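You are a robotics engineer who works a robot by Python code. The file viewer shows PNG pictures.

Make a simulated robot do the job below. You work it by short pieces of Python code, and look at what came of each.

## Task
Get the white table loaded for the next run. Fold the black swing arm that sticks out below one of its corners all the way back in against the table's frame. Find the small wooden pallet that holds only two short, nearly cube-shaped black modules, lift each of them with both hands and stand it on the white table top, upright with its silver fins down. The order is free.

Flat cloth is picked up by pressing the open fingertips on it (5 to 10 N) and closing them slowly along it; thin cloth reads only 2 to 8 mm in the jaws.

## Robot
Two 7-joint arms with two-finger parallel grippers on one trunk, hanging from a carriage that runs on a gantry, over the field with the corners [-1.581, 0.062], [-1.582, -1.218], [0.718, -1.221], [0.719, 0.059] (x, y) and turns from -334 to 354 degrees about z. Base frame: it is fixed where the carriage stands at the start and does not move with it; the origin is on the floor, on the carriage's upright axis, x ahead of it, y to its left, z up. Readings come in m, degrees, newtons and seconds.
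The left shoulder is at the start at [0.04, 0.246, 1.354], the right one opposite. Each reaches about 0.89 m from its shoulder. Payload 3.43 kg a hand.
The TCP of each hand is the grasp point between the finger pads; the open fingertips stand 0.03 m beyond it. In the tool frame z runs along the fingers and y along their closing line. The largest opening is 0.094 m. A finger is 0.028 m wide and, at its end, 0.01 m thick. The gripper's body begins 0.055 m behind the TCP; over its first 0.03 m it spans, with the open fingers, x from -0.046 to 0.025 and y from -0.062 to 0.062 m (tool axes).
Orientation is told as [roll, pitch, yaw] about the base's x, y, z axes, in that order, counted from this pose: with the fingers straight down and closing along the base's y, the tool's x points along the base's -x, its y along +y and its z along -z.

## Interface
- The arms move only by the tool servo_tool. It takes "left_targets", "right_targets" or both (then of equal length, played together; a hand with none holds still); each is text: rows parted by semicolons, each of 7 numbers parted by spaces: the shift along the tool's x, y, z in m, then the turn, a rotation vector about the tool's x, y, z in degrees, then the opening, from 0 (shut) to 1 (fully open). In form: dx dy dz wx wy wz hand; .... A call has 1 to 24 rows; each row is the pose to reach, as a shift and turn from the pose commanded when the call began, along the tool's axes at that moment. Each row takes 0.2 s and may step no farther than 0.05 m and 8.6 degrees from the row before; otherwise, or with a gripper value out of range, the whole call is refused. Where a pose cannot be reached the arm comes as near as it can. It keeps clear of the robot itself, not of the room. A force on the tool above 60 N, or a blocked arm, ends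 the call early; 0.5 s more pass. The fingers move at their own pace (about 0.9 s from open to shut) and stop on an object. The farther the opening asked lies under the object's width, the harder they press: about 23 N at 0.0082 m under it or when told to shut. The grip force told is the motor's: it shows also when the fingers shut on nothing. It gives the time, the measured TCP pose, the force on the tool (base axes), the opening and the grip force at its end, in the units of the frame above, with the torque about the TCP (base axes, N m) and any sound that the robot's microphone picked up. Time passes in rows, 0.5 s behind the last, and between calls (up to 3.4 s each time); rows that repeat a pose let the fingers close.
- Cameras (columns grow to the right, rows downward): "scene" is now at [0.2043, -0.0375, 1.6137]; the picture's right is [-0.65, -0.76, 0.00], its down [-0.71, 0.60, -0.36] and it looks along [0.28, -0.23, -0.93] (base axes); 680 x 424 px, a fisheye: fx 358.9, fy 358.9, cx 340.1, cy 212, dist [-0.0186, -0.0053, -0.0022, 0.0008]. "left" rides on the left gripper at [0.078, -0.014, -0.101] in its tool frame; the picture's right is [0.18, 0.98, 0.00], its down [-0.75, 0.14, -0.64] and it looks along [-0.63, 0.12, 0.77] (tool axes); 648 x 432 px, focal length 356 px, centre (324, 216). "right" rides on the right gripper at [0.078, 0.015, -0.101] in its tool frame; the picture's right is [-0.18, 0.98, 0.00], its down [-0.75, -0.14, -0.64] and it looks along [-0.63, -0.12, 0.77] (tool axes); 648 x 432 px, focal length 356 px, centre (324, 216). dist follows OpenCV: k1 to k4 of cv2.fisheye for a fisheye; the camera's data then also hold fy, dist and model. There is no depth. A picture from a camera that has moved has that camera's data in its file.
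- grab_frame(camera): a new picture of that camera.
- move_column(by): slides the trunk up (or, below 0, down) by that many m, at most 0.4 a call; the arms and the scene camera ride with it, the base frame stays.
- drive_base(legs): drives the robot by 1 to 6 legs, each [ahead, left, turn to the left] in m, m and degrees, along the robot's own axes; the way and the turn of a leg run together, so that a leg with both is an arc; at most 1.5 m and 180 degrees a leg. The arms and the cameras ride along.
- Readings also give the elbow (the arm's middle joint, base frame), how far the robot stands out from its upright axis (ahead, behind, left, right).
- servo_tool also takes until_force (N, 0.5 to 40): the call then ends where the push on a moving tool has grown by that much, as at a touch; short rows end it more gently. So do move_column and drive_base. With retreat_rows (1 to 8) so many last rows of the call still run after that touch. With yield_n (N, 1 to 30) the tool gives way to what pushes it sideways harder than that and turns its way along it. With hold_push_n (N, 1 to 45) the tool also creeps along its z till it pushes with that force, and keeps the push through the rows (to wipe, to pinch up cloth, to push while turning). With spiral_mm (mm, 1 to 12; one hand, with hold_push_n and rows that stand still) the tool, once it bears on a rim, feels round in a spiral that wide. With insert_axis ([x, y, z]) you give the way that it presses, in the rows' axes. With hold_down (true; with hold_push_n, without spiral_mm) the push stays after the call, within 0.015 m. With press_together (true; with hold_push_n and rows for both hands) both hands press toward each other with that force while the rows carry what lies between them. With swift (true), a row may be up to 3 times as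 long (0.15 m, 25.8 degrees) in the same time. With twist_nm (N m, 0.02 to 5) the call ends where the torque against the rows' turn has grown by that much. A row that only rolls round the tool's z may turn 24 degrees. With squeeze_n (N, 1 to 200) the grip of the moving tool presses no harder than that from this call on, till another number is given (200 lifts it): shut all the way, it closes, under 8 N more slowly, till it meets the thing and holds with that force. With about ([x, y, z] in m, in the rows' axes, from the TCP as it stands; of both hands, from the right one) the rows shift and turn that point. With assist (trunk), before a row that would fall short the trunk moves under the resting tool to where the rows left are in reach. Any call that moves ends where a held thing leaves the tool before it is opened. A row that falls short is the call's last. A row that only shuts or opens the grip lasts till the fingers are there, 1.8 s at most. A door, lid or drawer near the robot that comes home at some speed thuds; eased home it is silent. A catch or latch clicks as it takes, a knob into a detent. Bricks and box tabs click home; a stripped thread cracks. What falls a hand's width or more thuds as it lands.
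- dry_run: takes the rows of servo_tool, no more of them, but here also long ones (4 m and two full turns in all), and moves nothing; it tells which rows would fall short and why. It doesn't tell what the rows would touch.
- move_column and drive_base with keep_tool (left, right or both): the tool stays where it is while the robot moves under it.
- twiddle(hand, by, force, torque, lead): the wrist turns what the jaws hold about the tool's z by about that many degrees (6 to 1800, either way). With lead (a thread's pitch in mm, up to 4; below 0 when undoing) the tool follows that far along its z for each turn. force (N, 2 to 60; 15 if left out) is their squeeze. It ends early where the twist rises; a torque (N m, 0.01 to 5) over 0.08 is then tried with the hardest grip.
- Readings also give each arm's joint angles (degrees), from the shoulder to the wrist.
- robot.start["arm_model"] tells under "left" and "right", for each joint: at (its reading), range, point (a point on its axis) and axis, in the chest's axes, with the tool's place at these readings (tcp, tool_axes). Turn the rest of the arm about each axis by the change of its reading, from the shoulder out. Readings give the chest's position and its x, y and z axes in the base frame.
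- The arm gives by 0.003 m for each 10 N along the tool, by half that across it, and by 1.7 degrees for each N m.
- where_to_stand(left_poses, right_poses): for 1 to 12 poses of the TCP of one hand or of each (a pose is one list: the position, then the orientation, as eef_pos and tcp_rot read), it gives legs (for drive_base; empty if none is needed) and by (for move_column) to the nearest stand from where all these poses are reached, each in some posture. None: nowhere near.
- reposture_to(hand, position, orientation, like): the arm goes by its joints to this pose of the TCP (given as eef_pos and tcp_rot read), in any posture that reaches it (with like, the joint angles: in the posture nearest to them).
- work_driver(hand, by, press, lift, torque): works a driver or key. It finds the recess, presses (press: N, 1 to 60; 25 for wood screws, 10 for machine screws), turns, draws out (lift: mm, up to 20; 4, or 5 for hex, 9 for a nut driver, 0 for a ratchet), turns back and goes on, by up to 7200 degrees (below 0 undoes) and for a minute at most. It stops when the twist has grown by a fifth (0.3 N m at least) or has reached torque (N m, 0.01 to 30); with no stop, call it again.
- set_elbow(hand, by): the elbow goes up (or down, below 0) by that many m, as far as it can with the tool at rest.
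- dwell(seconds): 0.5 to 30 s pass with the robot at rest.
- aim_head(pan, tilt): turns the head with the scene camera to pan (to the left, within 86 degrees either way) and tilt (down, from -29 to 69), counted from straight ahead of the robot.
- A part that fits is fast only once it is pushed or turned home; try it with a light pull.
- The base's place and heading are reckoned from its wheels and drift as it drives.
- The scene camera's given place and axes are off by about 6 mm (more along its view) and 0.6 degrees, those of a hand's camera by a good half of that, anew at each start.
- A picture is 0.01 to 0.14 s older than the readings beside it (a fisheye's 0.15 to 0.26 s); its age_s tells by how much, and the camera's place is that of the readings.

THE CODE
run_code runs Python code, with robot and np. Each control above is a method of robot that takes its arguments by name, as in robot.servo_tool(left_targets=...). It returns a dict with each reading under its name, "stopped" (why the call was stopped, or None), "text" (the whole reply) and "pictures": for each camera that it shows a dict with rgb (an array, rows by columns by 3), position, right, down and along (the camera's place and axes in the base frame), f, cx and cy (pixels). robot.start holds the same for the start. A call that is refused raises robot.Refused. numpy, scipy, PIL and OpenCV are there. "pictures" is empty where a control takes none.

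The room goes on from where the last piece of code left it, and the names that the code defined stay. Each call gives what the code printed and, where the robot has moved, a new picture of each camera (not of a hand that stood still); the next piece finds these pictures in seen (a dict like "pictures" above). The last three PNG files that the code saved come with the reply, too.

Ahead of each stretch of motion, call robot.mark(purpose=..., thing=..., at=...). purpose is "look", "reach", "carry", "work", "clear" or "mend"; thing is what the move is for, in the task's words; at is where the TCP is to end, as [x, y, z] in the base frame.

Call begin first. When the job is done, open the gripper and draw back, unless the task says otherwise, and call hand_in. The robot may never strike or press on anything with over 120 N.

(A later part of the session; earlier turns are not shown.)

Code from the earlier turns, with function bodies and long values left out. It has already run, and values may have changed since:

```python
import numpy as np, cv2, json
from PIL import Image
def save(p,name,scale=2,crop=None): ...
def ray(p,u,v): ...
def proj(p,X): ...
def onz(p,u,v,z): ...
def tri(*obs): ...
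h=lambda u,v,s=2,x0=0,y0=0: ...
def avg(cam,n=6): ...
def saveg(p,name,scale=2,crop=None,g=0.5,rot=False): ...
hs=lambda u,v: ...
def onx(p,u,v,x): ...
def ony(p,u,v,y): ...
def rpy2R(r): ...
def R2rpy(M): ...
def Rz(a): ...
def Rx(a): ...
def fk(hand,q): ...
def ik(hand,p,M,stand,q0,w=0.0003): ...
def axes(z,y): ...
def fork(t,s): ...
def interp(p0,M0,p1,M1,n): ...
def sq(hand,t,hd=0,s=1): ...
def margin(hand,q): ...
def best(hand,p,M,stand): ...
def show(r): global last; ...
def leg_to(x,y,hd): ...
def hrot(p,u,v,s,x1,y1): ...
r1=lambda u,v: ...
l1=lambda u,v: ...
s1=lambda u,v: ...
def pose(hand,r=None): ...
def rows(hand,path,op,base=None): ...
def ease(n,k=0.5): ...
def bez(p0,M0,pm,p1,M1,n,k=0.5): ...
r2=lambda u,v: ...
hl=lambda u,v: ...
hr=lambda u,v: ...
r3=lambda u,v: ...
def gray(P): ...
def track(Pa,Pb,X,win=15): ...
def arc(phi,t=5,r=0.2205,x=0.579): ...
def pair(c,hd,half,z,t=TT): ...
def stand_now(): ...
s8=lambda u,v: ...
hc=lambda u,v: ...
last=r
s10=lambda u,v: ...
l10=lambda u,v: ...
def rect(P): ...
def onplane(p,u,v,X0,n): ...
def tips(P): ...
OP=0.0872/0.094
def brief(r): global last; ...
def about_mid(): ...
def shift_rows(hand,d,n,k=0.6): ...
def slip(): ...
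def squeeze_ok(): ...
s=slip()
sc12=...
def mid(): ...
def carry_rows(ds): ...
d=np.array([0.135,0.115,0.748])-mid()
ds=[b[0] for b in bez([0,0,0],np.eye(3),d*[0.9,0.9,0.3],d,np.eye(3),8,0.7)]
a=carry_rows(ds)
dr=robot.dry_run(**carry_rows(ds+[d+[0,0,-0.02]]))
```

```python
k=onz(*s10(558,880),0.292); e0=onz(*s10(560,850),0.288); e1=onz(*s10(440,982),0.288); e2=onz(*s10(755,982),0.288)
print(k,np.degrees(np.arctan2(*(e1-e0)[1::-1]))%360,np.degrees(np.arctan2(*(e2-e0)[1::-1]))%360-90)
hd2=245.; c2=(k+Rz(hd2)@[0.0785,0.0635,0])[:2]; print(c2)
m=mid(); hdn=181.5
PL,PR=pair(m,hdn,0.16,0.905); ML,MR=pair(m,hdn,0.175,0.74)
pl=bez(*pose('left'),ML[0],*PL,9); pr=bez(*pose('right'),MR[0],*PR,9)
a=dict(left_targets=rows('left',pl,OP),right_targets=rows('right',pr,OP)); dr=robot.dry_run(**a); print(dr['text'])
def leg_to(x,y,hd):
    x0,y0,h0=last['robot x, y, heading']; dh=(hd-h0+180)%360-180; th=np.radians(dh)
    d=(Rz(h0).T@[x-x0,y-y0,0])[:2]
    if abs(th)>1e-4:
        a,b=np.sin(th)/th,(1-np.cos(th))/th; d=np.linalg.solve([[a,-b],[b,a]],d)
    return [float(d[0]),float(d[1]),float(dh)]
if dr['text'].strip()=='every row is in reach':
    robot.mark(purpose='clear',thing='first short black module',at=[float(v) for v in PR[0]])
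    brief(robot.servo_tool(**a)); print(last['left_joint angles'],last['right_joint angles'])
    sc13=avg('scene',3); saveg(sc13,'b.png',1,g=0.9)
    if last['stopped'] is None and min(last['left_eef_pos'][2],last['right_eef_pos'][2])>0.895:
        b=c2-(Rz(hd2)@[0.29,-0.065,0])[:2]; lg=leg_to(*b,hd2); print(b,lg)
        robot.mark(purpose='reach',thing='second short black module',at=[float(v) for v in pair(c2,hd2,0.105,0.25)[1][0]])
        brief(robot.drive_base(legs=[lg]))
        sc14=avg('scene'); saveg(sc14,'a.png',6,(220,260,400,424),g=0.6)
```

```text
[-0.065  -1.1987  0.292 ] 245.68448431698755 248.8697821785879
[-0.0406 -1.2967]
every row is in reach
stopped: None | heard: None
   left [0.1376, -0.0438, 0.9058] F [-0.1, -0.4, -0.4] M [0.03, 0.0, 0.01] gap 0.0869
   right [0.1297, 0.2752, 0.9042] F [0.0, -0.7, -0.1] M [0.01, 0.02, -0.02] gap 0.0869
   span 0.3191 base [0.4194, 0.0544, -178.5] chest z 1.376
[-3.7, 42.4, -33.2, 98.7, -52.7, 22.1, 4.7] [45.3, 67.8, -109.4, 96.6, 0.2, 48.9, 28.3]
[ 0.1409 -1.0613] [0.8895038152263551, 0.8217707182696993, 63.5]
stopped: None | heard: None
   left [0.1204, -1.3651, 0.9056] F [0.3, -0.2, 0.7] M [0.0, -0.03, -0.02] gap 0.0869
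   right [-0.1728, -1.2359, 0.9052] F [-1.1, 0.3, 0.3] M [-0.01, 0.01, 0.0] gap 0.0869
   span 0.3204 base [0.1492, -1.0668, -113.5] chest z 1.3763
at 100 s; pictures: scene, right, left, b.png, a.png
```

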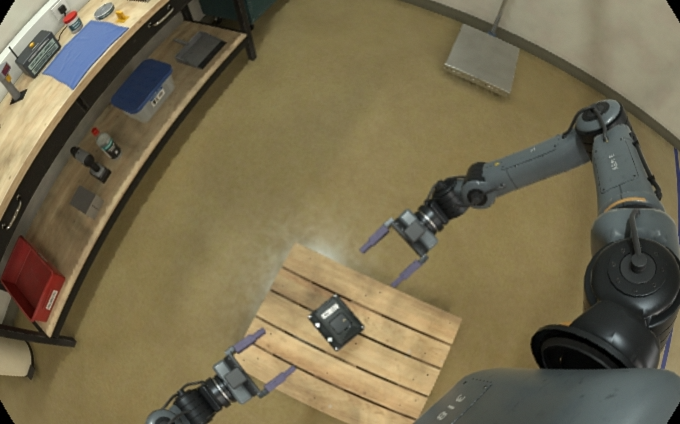

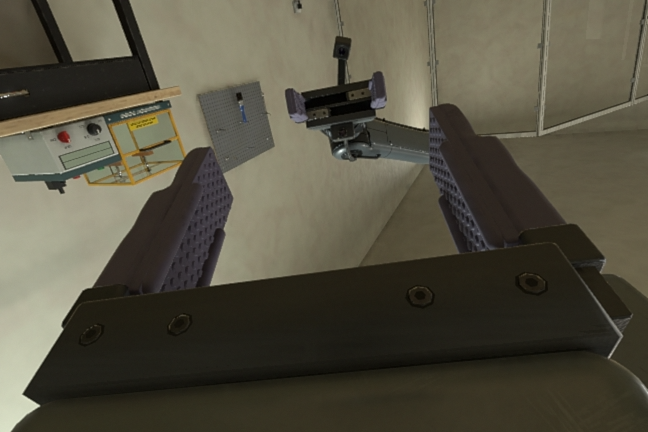

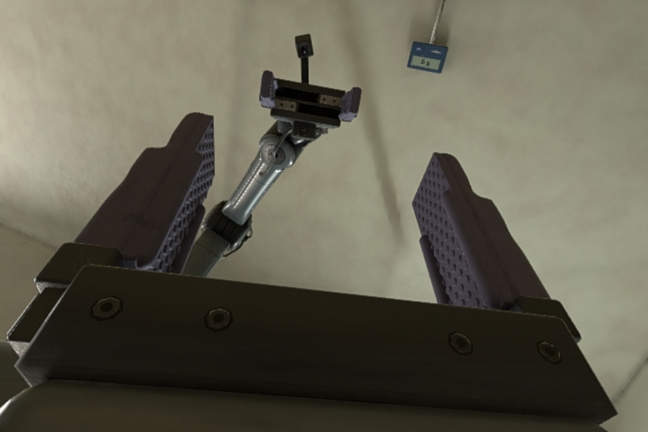

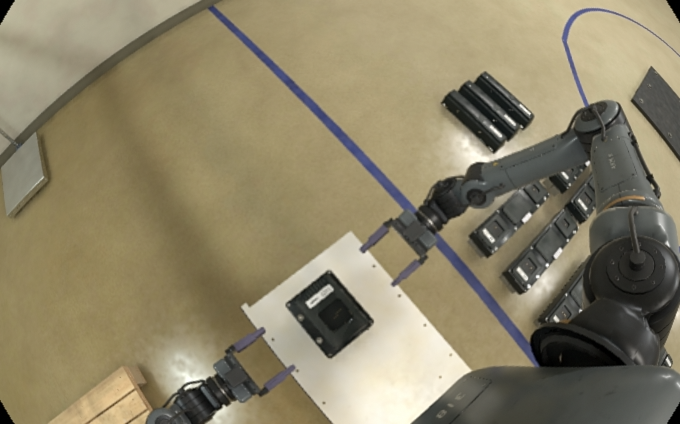

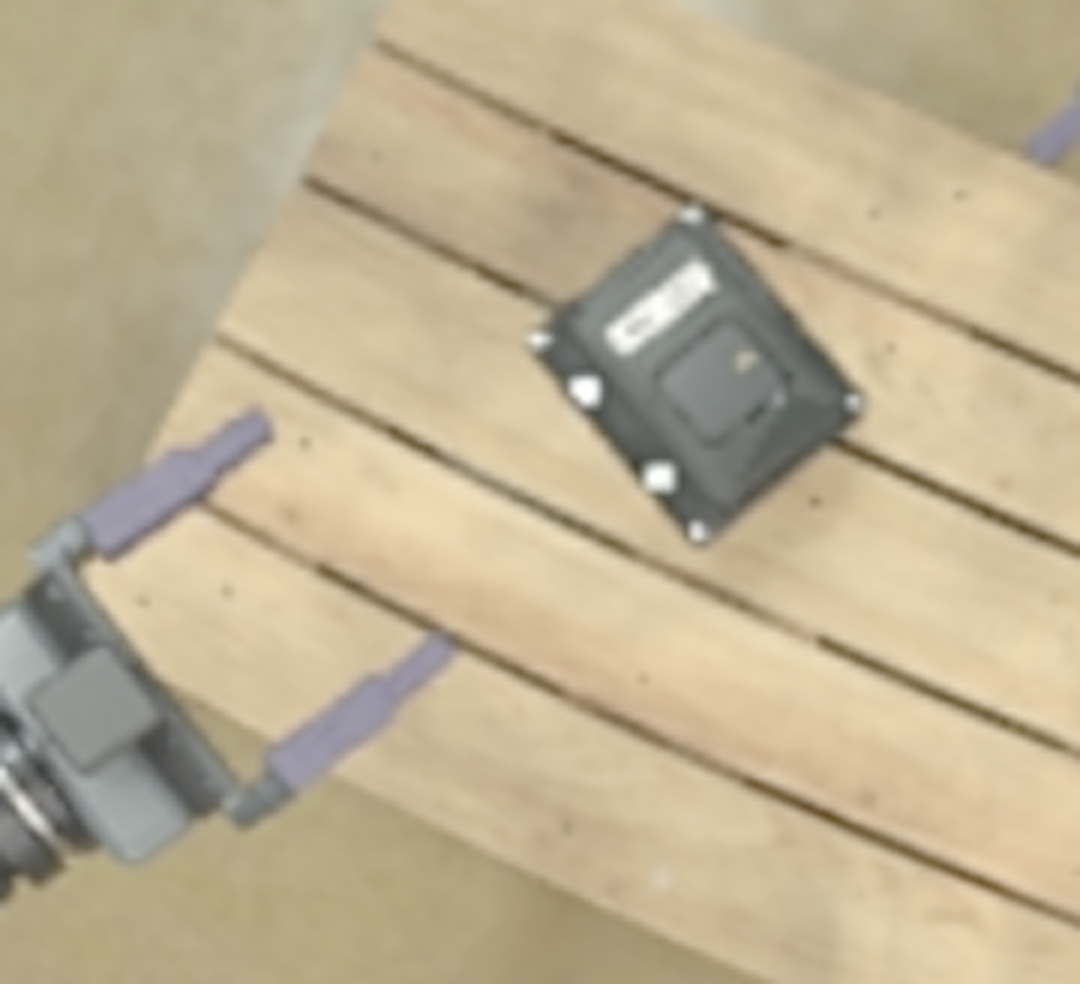

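```python
s14=lambda u,v:(sc14,*h(u,v,6,220,260))
print(rect([onz(*s14(*uv),0.29) for uv in [(692,214),(852,402),(697,529),(539,340)]]))
brief(robot.move_column(by=-0.4))
if last['stopped'] is None: brief(robot.move_column(by=-0.11))
sc15=avg('scene'); saveg(sc15,'a.png',6,(240,240,420,404),g=0.6)
```

```text
(array([-0.0389, -1.2957,  0.29  ]), np.float64(-114.2093754087433), np.float64(246.2523920201711), np.float64(0.15457383861233676), np.float64(0.12452926030733928))
stopped: None | heard: None
   left [0.1204, -1.3651, 0.5064] F [-0.1, -0.6, -0.7] M [0.04, -0.01, -0.03] gap 0.0869
   right [-0.173, -1.2362, 0.5057] F [0.3, -0.1, 0.6] M [-0.04, -0.02, -0.02] gap 0.0869
   span 0.3205 base [0.1492, -1.0669, -113.5] chest z 0.9776
stopped: None | heard: None
   left [0.1208, -1.3657, 0.3969] F [0.2, 0.2, 0.5] M [0.01, 0.02, 0.01] gap 0.0869
   right [-0.1721, -1.2357, 0.396] F [1.0, -0.6, -0.2] M [-0.01, 0.02, -0.01] gap 0.0869
   span 0.3205 base [0.1492, -1.0669, -113.5] chest z 0.8667
at 107 s; pictures: scene, right, left, a.png
```

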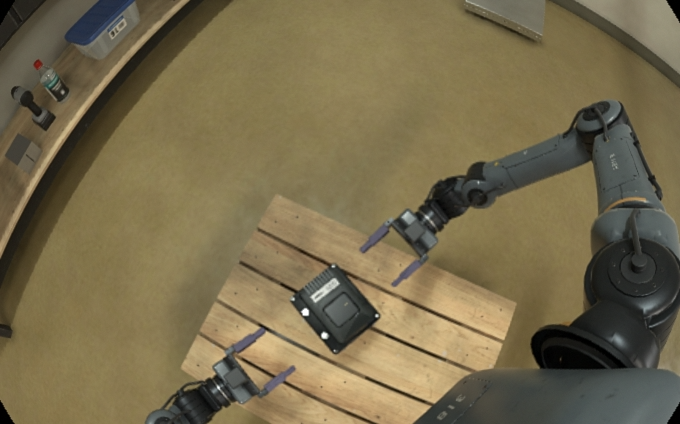

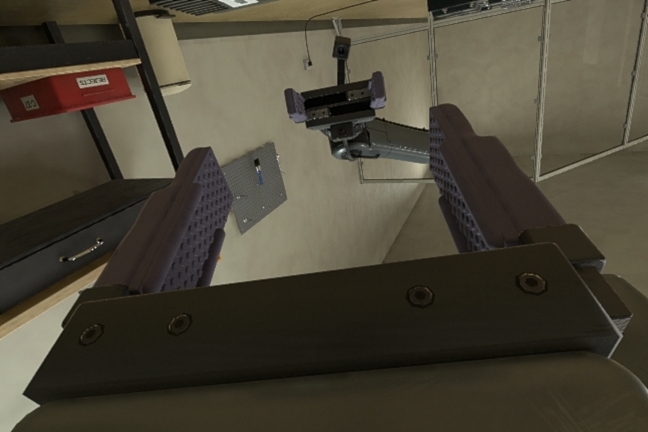

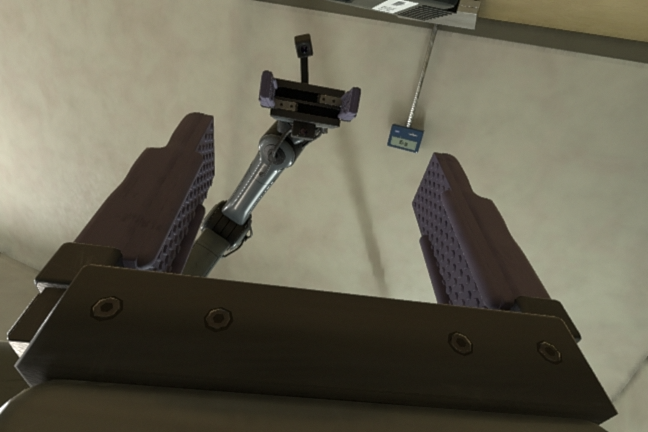

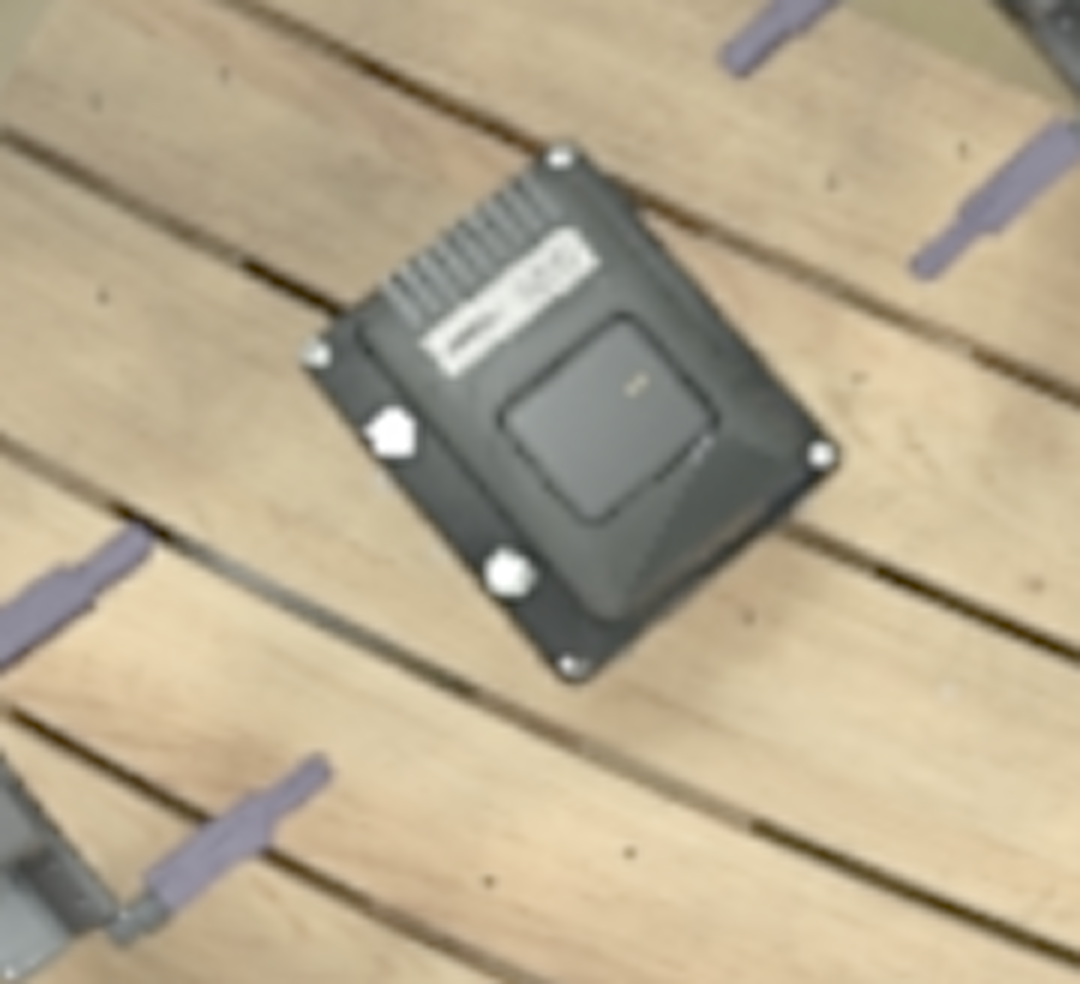

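```python
s15=lambda u,v:(sc15,*h(u,v,6,240,240))
rc=rect([onz(*s15(*uv),0.29) for uv in [(560,157),(820,455),(572,664),(317,353)]]); print(rc)
c2=rc[0][:2]; hd2=(rc[1]%360+rc[2]%360)/2
PL,PR=pair(c2,hd2,0.114,0.25); ML,MR=pair(c2,hd2,0.15,0.255)
pl=bez(*pose('left'),ML[0],*PL,9); pr=bez(*pose('right'),MR[0],*PR,9)
a=dict(left_targets=rows('left',pl,OP),right_targets=rows('right',pr,OP)); dr=robot.dry_run(**a); print(dr['text'])
if dr['text'].strip()=='every row is in reach' and abs(rc[4]-0.127)<0.004:
    brief(robot.servo_tool(**a)); print(last['left_joint angles'],last['right_joint angles'])
    sc16=avg('scene',3); saveg(sc16,'a.png',5,(200,210,460,404),g=0.6)
```

```text
(array([-0.0405, -1.2928,  0.29  ]), np.float64(-114.05069066258143), np.float64(246.36328638909913), np.float64(0.15683957342308166), np.float64(0.12470816456102184))
every row is in reach
stopped: None | heard: None
   left [0.0647, -1.3383, 0.2498] F [-0.9, 0.7, 0.7] M [-0.02, -0.04, 0.02] gap 0.0869
   right [-0.1445, -1.2458, 0.2479] F [-0.1, 0.3, 0.0] M [0.01, 0.0, 0.04] gap 0.0869
   span 0.2287 base [0.1492, -1.0669, -113.5] chest z 0.8667
[9.5, 23.7, -50.6, 59.0, -50.3, 30.6, -14.8] [28.8, 43.8, -102.9, 61.9, 7.5, 58.3, 27.8]
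at 110 s; pictures: scene, right, left, a.png
```

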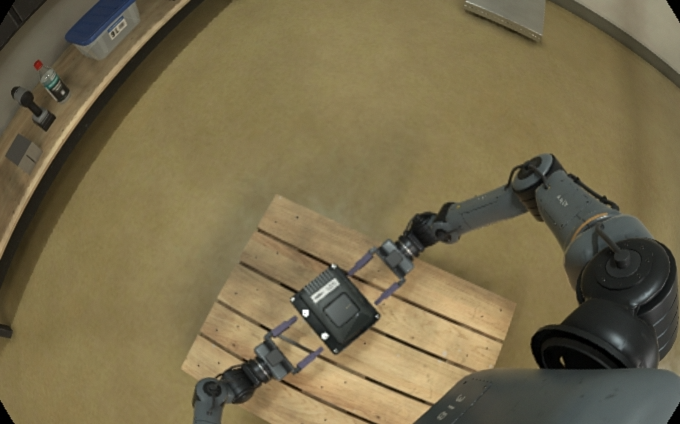

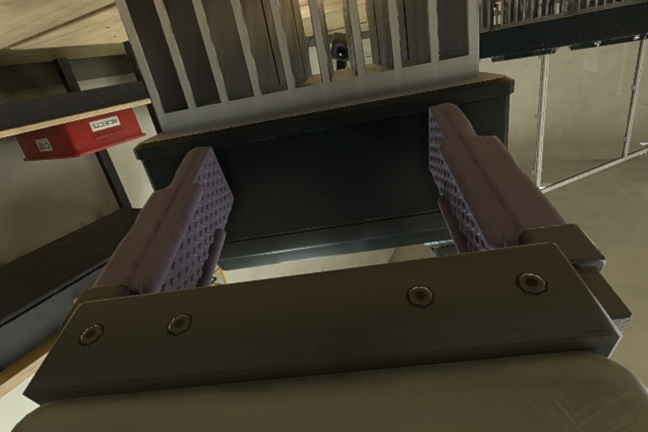

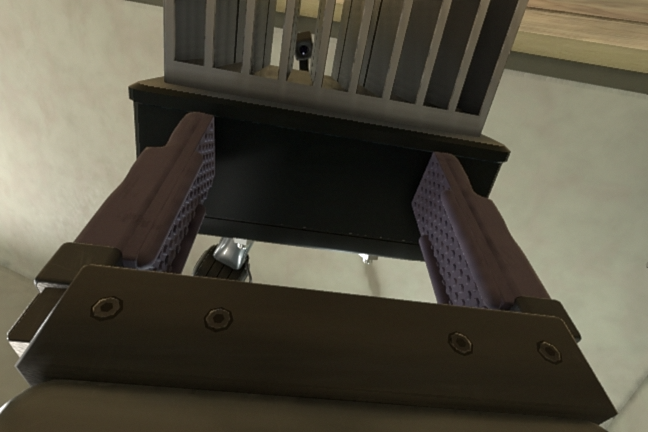

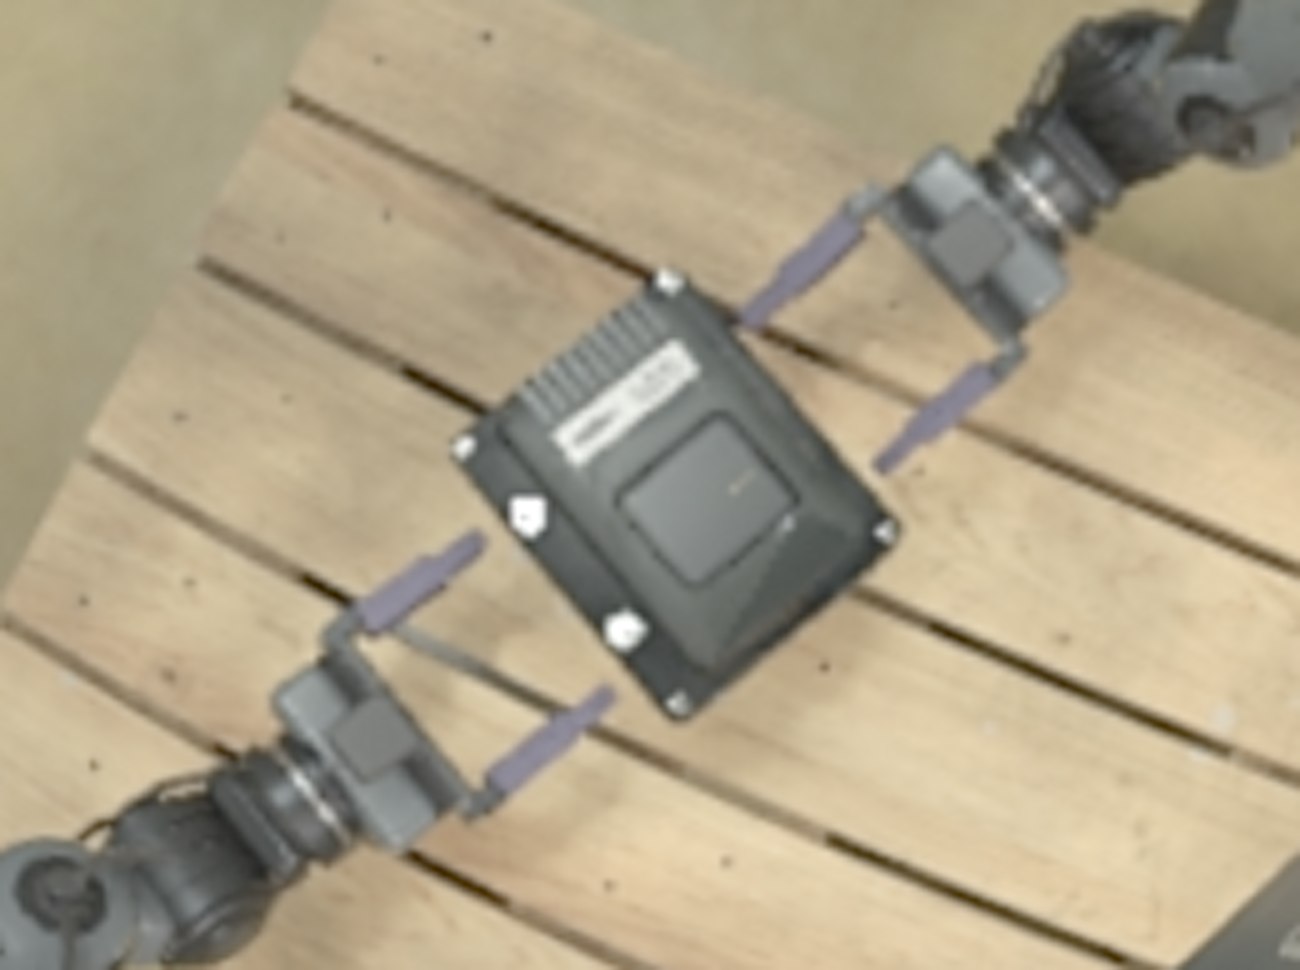

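```python
QL,QR=pair(c2,hd2,0.094,0.25)
brief(robot.servo_tool(left_targets=rows('left',interp(*PL,*QL,5),OP,PL),right_targets=rows('right',interp(*PR,*QR,5),OP,PR),until_force=7))
Lh=robot.grab_frame(camera='left')['pictures']['left']; Rh=robot.grab_frame(camera='right')['pictures']['right']; z_pick=mid()[2]
if last['stopped'] and 'as much as was asked' in last['stopped']:
    robot.mark(purpose='carry',thing='second short black module',at=[0.40,0.22,0.736])
    ds=[np.zeros(3)]*6+[np.array([0,0,0.035])*s for s in ease(5,0.6)]
    brief(robot.servo_tool(**carry_rows(ds),hold_push_n=38,press_together=True,about=about_mid())); print(slip())
```

```text
stopped: stopped in row 5 (left hand): the force on the tool changed by as much as was asked; the commanded pose now lies on the row's line, as far along as the tool got | heard: None
   left [0.0548, -1.3356, 0.2486] F [0.5, -0.6, 0.3] M [0.02, -0.02, -0.06] gap 0.0869
   right [-0.1356, -1.2512, 0.2485] F [0.0, 0.9, -0.3] M [0.0, -0.03, -0.02] gap 0.0869
   span 0.2083 base [0.1492, -1.0669, -113.5] chest z 0.8667
stopped: None | heard: None
   left [0.0556, -1.3338, 0.277] F [34.4, -15.2, -10.0] M [-0.07, -0.11, -0.37] gap 0.0868
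   right [-0.1376, -1.2474, 0.2785] F [-34.6, 15.1, -8.3] M [0.11, 0.05, 0.25] gap 0.0866
   span 0.2116 base [0.1492, -1.0669, -113.5] chest z 0.8665
[0, 1, 0, 0]
at 114 s; pictures: scene, right, left
```

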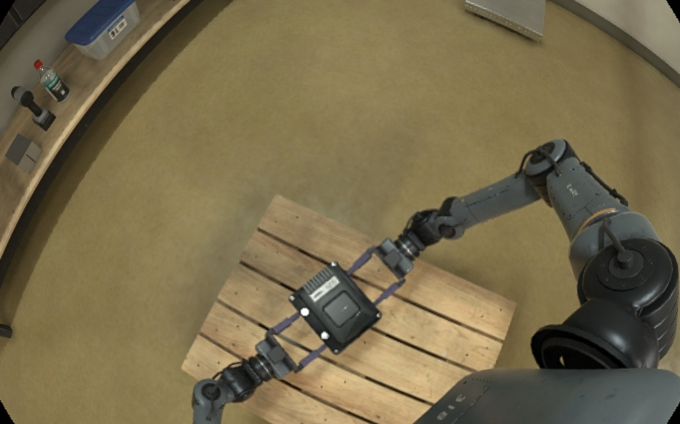

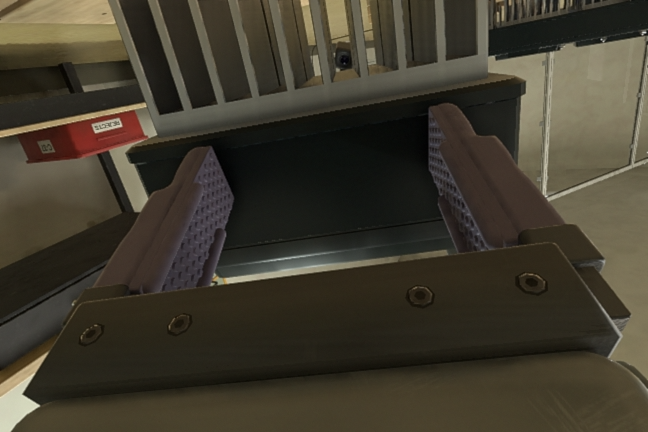

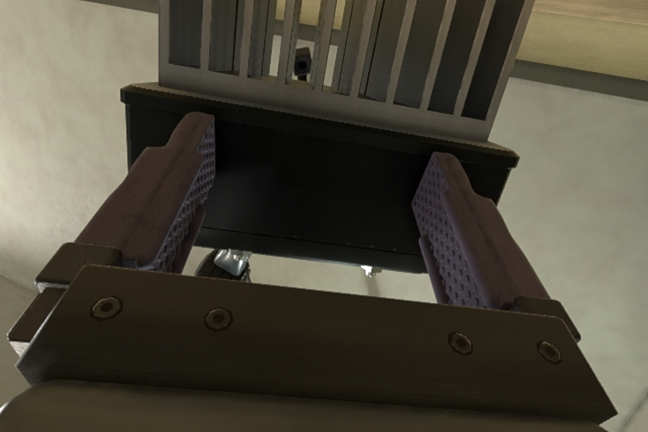

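```python
brief(robot.move_column(by=0.4))
if squeeze_ok(): brief(robot.move_column(by=0.115))
print(slip())
x0,y0,h0=last['robot x, y, heading']; rel=Rz(h0).T@(mid()-[x0,y0,0]); print(rel)
pts=np.array([[rel[0]+a,rel[1]+b,0] for a in np.linspace(-.088,.088,5) for b in np.linspace(-.35,.35,29)])
def sim(legs):
    p=np.array([x0,y0,0.]);hh=h0;dm=9;xs=[]
    for a,l,t in legs:
        for i in range(200):
            p=p+Rz(hh+t/400)@[a/200,l/200,0]; hh+=t/200; w=p+pts@Rz(hh).T; xs.append(p[:2])
            dm=min(dm,np.linalg.norm(np.maximum(np.abs(w[:,:2]-[0.134,0.115])-[0.088,0.072],0),axis=1).min())
    return dm,p,hh,np.max(xs,0),np.min(xs,0)
lg=leg_to(0.68,0.025,181); print(lg,sim([lg]))
```

```text
stopped: None | heard: None
   left [0.0554, -1.3335, 0.6751] F [35.1, -15.7, -10.1] M [-0.04, -0.13, -0.4] gap 0.0868
   right [-0.1368, -1.2488, 0.679] F [-35.9, 16.0, -7.8] M [0.04, 0.08, 0.19] gap 0.0866
   span 0.2101 base [0.1493, -1.0669, -113.5] chest z 1.2672
stopped: None | heard: None
   left [0.0554, -1.3331, 0.7903] F [36.9, -16.0, -8.1] M [-0.04, -0.09, -0.34] gap 0.0868
   right [-0.1366, -1.2503, 0.793] F [-37.2, 15.7, -7.6] M [0.09, 0.06, 0.21] gap 0.0866
   span 0.2091 base [0.1493, -1.0669, -113.5] chest z 1.3813
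[0, 1, 0, 0]
[ 0.2819 -0.0845  0.7916]
[-1.1072018248181683, -0.6477405724941263, -65.5] (np.float64(0.0), array([0.68 , 0.025, 0.   ]), -178.9999999999979, array([0.68 , 0.025]), array([ 0.1413, -1.0605]))
at 121 s; pictures: scene, right, left
```

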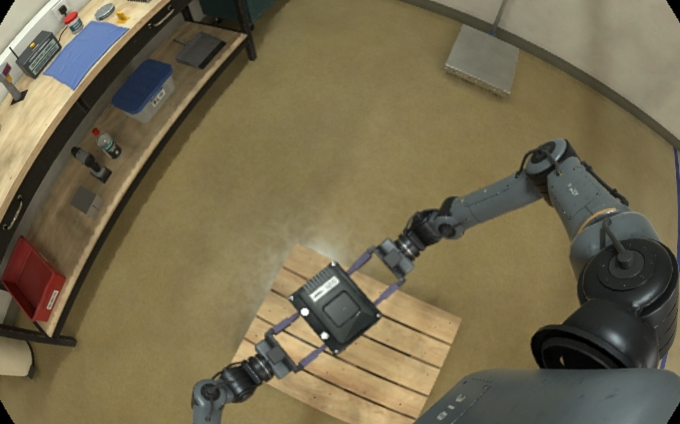

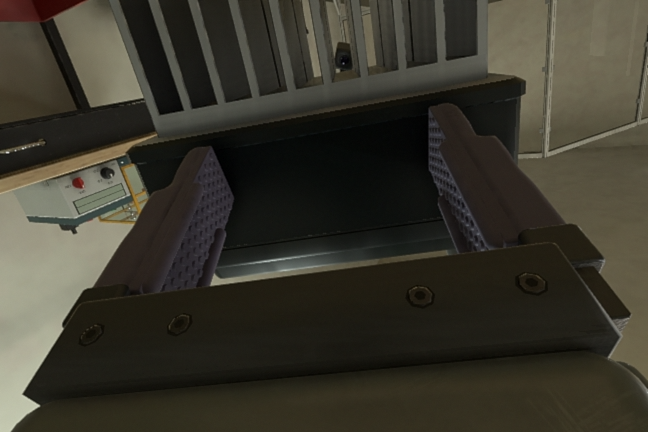

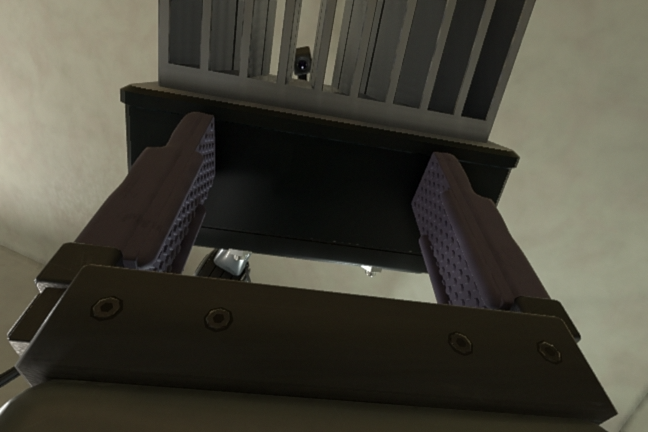

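```python
lg=leg_to(0.67,-0.48,182.5); s=sim([lg,[0,-0.52,0]]); print(lg,s)
if s[0]>0.05 and squeeze_ok():
    brief(robot.drive_base(legs=[lg])); print(slip())
    sc17=avg('scene',3)
    im=cv2.resize(np.clip(sc17['rgb'],0,255).astype(np.uint8),None,fx=2,fy=2,interpolation=cv2.INTER_CUBIC)
    for X in [[0.571,-0.069,0.63],[0.571,0.327,0.63],[-0.03,0.323,0.63],[-0.05,-0.069,0.63],[0.133,0.115,0.79]]:
        u=proj(sc17,X)*2+.5; cv2.circle(im,(int(round(u[0])),int(round(u[1]))),4,(255,0,0),1)
    Image.fromarray(im).save('a.png')
```

```text
[-0.8026273710671842, -0.19893401366420552, -64.0] (np.float64(0.04860262862600165), array([0.6473, 0.0395, 0.    ]), -177.49999999999864, array([0.67  , 0.0395]), array([ 0.15  , -1.0628]))
at 121 s; pictures: none, as the robot has not moved
```

```python
lg=leg_to(0.675,-0.48,182); print(lg,sim([lg]))
brief(robot.drive_base(legs=[lg])); print(slip())
sc17=avg('scene',3)
im=cv2.resize(np.clip(sc17['rgb'],0,255).astype(np.uint8),None,fx=2,fy=2,interpolation=cv2.INTER_CUBIC)
for X in [[0.571,-0.069,0.63],[0.571,0.327,0.63],[-0.03,0.323,0.63],[-0.05,-0.069,0.63],[0.133,0.115,0.79]]:
    u=proj(sc17,X)*2+.5; cv2.circle(im,(int(round(u[0])),int(round(u[1]))),4,(255,0,0),1)
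Image.fromarray(im).save('a.png')
```

```text
[-0.8067794703005584, -0.19963465385673426, -64.5] (np.float64(0.1217233345704947), array([ 0.675, -0.48 ,  0.   ]), -177.9999999999988, array([ 0.675, -0.48 ]), array([ 0.15  , -1.0628]))
stopped: None | heard: None
   left [0.4097, -0.5056, 0.7906] F [2.4, -38.9, -9.4] M [-0.1, -0.04, -0.33] gap 0.0868
   right [0.4023, -0.2951, 0.7935] F [-1.7, 38.8, -8.5] M [0.09, -0.03, 0.21] gap 0.0866
   span 0.2106 base [0.6907, -0.4746, -177.8] chest z 1.3819
[0, 1, 0, 0]
at 145 s; pictures: scene, right, left, a.png
```

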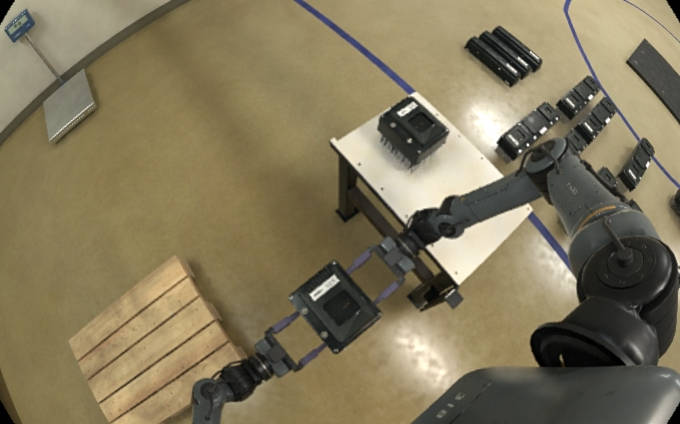

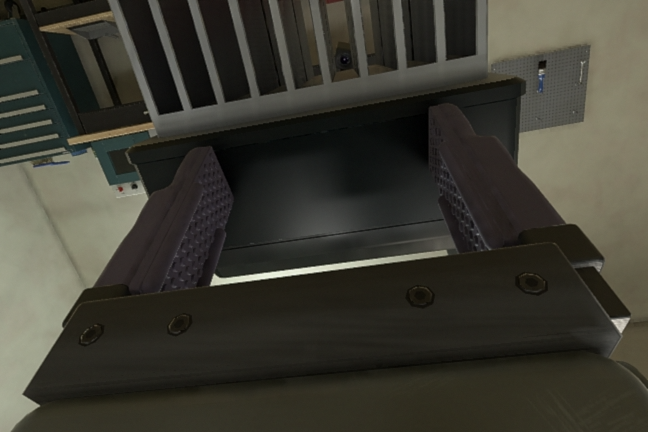

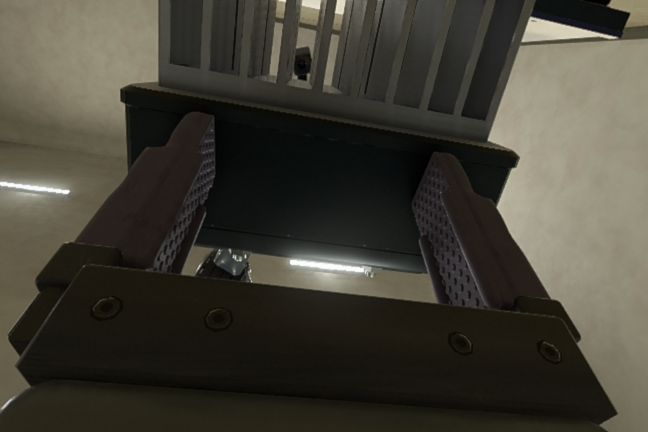

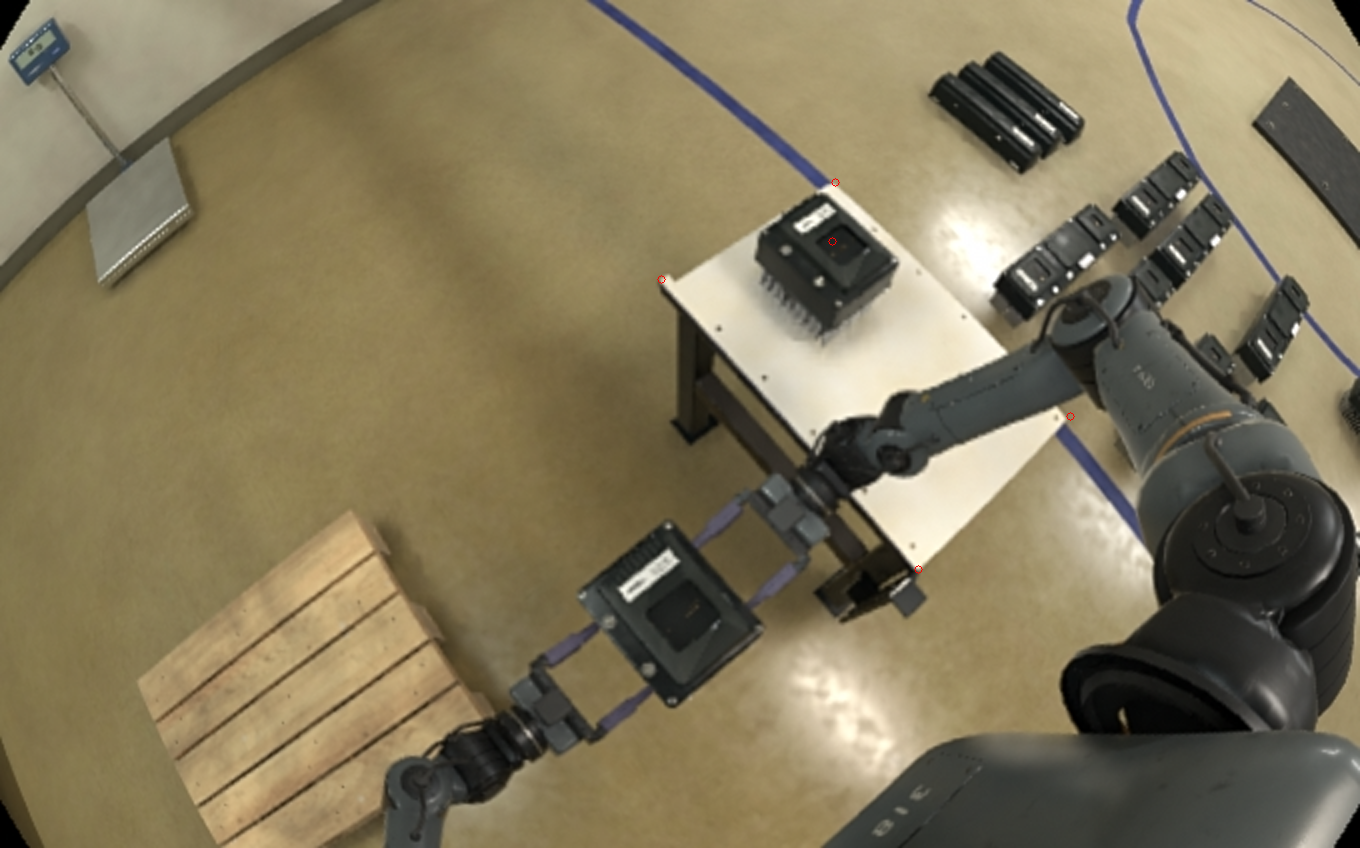

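```python
lg=leg_to(0.683,0.033,181.3); print(lg)
brief(robot.drive_base(legs=[lg])); print(slip(),mid())
```

```text
[-0.007805020897770194, -0.5076036158348366, -0.8999999999999773]
stopped: None | heard: None
   left [0.4032, 0.0104, 0.7919] F [0.0, -38.3, -9.3] M [-0.11, -0.05, -0.33] gap 0.0868
   right [0.3992, 0.2194, 0.7941] F [-0.6, 40.2, -8.0] M [0.06, -0.02, 0.21] gap 0.0866
   span 0.209 base [0.6819, 0.0346, -178.9] chest z 1.3814
[0, 1, 0, 0] [0.4012 0.1149 0.793 ]
at 162 s; pictures: scene, right, left
```

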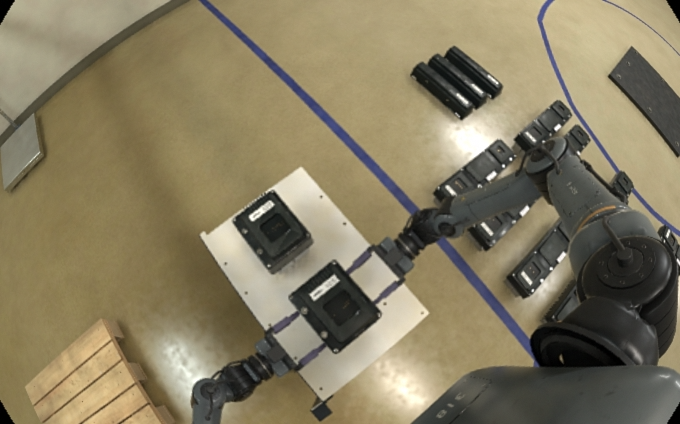

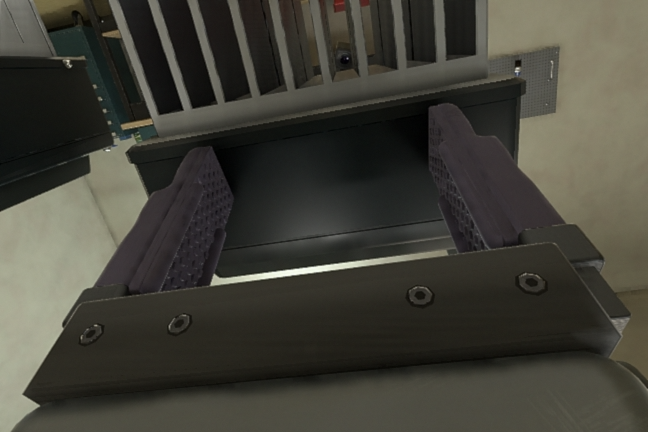

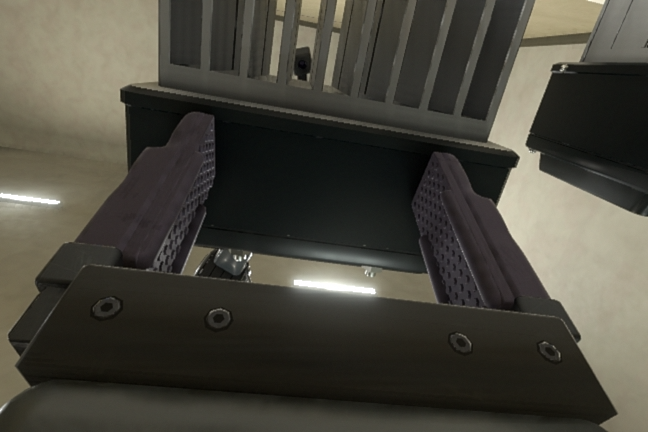

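```python
brief(robot.move_column(by=-0.048))
if squeeze_ok(): brief(robot.move_column(by=-0.025,until_force=9))
```

```text
stopped: None | heard: None
   left [0.4021, 0.0082, 0.7437] F [0.5, -39.4, -10.1] M [-0.11, 0.0, -0.37] gap 0.0868
   right [0.3984, 0.2189, 0.7444] F [-1.0, 38.6, -8.0] M [0.06, -0.02, 0.18] gap 0.0866
   span 0.2107 base [0.6819, 0.0343, -178.8] chest z 1.3338
stopped: the force on the tool changed by as much as was asked; the commanded pose is now the measured one | heard: None
   left [0.4025, 0.0086, 0.7349] F [-0.5, -2.2, 0.8] M [0.0, -0.03, -0.02] gap 0.0868
   right [0.397, 0.2189, 0.7352] F [-0.5, 2.7, -0.1] M [-0.04, -0.02, 0.03] gap 0.0872
   span 0.2104 base [0.6818, 0.0343, -178.8] chest z 1.3237
at 165 s; pictures: scene, right, left
```

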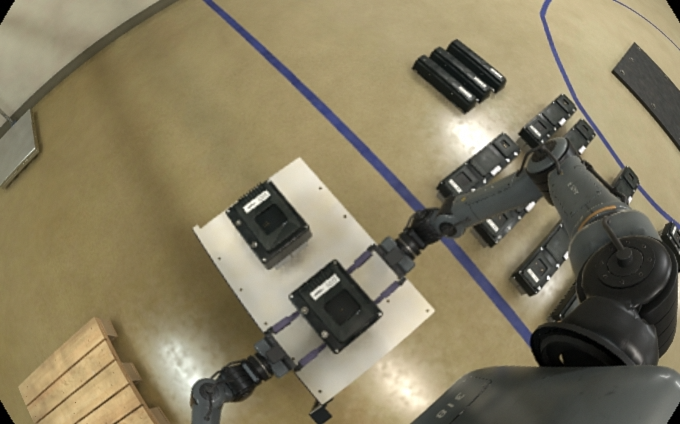

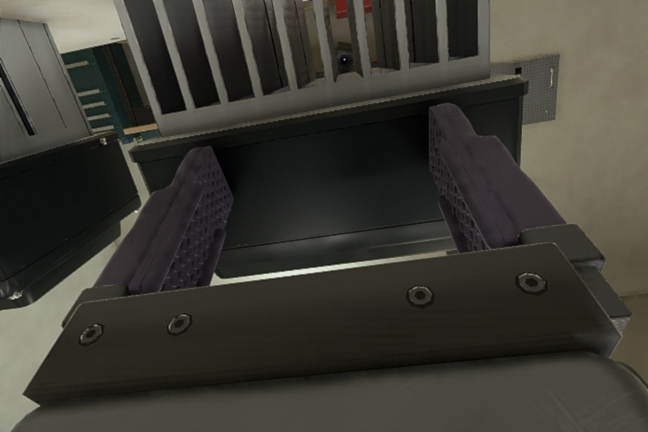

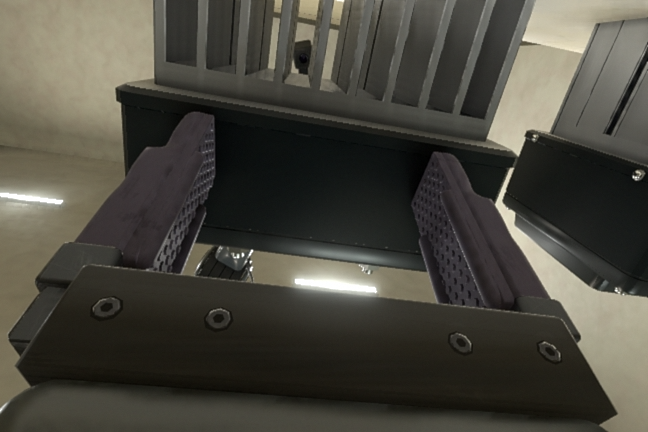

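```python
m=mid(); hdn=181.3
PL=pair(m,hdn,0.23,0.88)[0]; PR=pair(m,hdn,0.19,0.88)[1]; ML,MR=pair(m,hdn,0.18,0.74)
pl=bez(*pose('left'),ML[0],*PL,9); pr=bez(*pose('right'),MR[0],*PR,9); op=[OP,OP]+[1]*7
a=dict(left_targets=rows('left',pl,op),right_targets=rows('right',pr,op)); dr=robot.dry_run(**a); print(dr['text'])
if dr['text'].strip()=='every row is in reach':
    robot.mark(purpose='clear',thing='second short black module',at=[float(v) for v in PR[0]])
    brief(robot.servo_tool(**a))
    sc18=avg('scene'); saveg(sc18,'a.png',4,(180,140,450,424),g=0.7)
    print('tab centre expected',(proj(sc18,[0.594,-0.095,0.599])-[180,140]+.5)*4)
```

```text
every row is in reach
stopped: None | heard: None
   left [0.4052, -0.1147, 0.8805] F [0.0, -0.3, 0.0] M [0.01, 0.04, -0.01] gap 0.0941
   right [0.3973, 0.305, 0.8826] F [1.1, -0.4, 0.0] M [-0.01, 0.01, 0.01] gap 0.0939
   span 0.4198 base [0.6819, 0.0343, -178.8] chest z 1.3236
tab centre expected [ 562.2322 1095.0815]
at 167 s; pictures: scene, right, left, a.png
```

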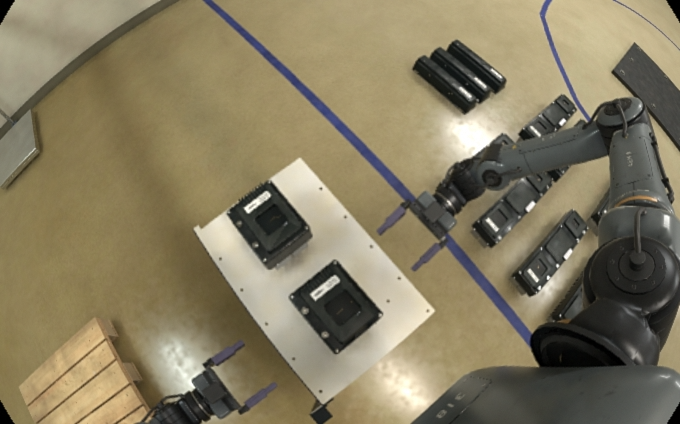

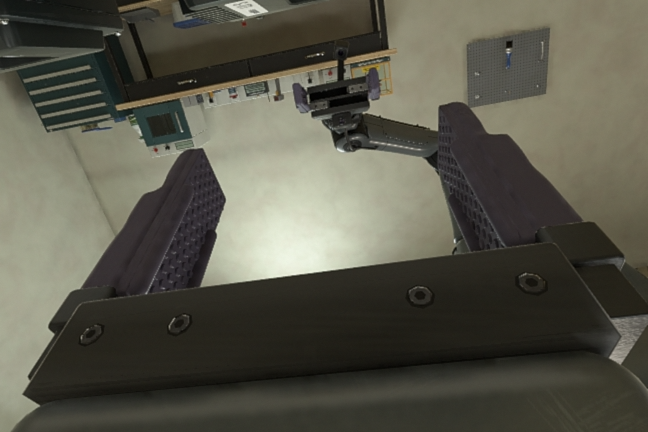

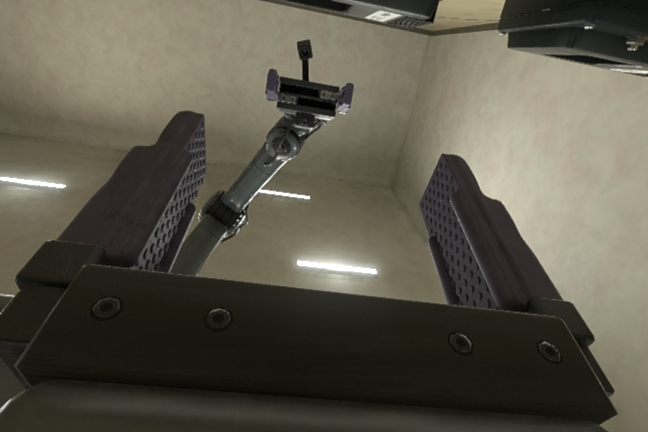

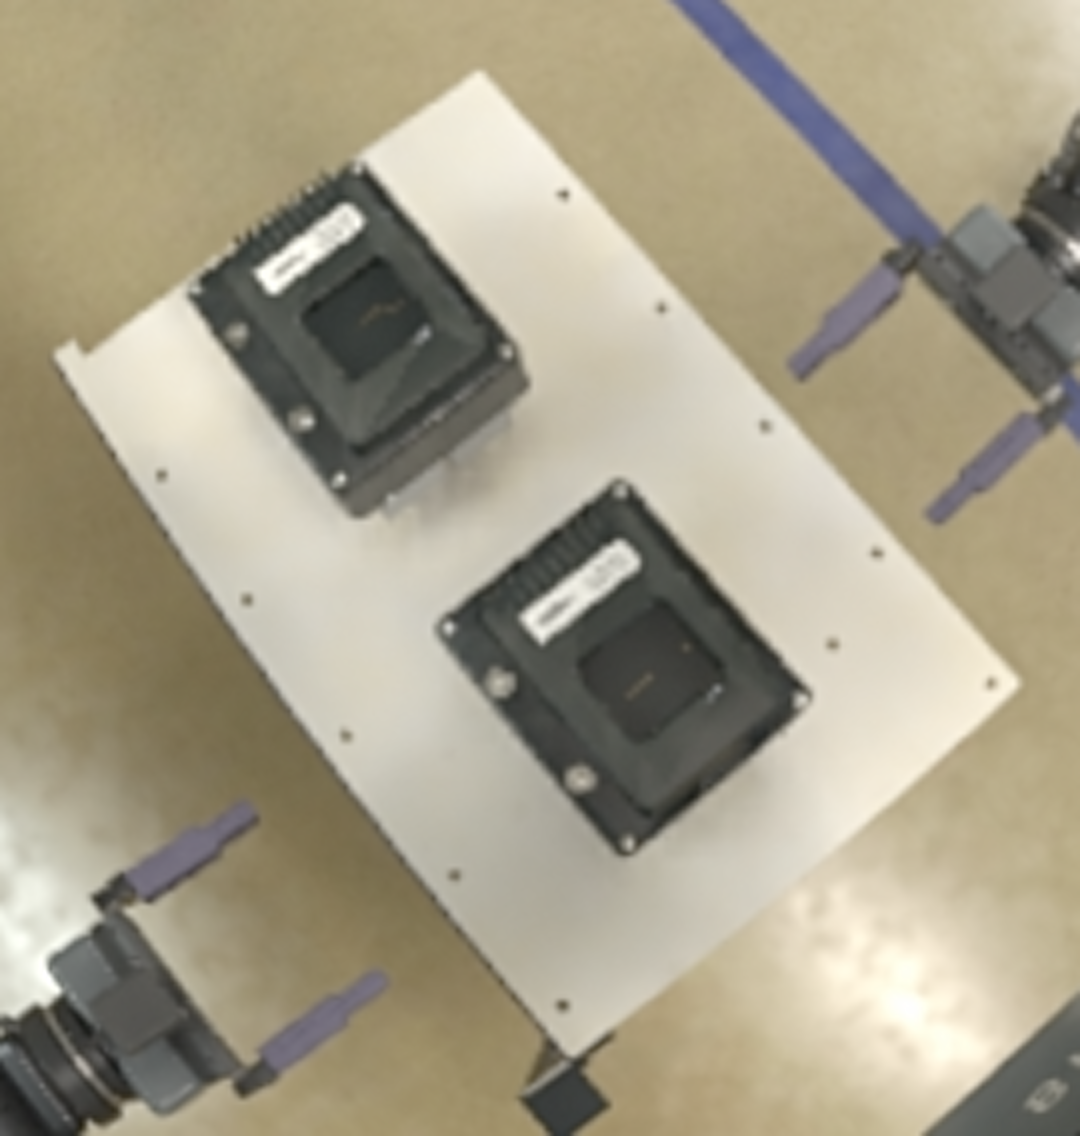

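Request:
hand_in()

```text
Handed in.
```

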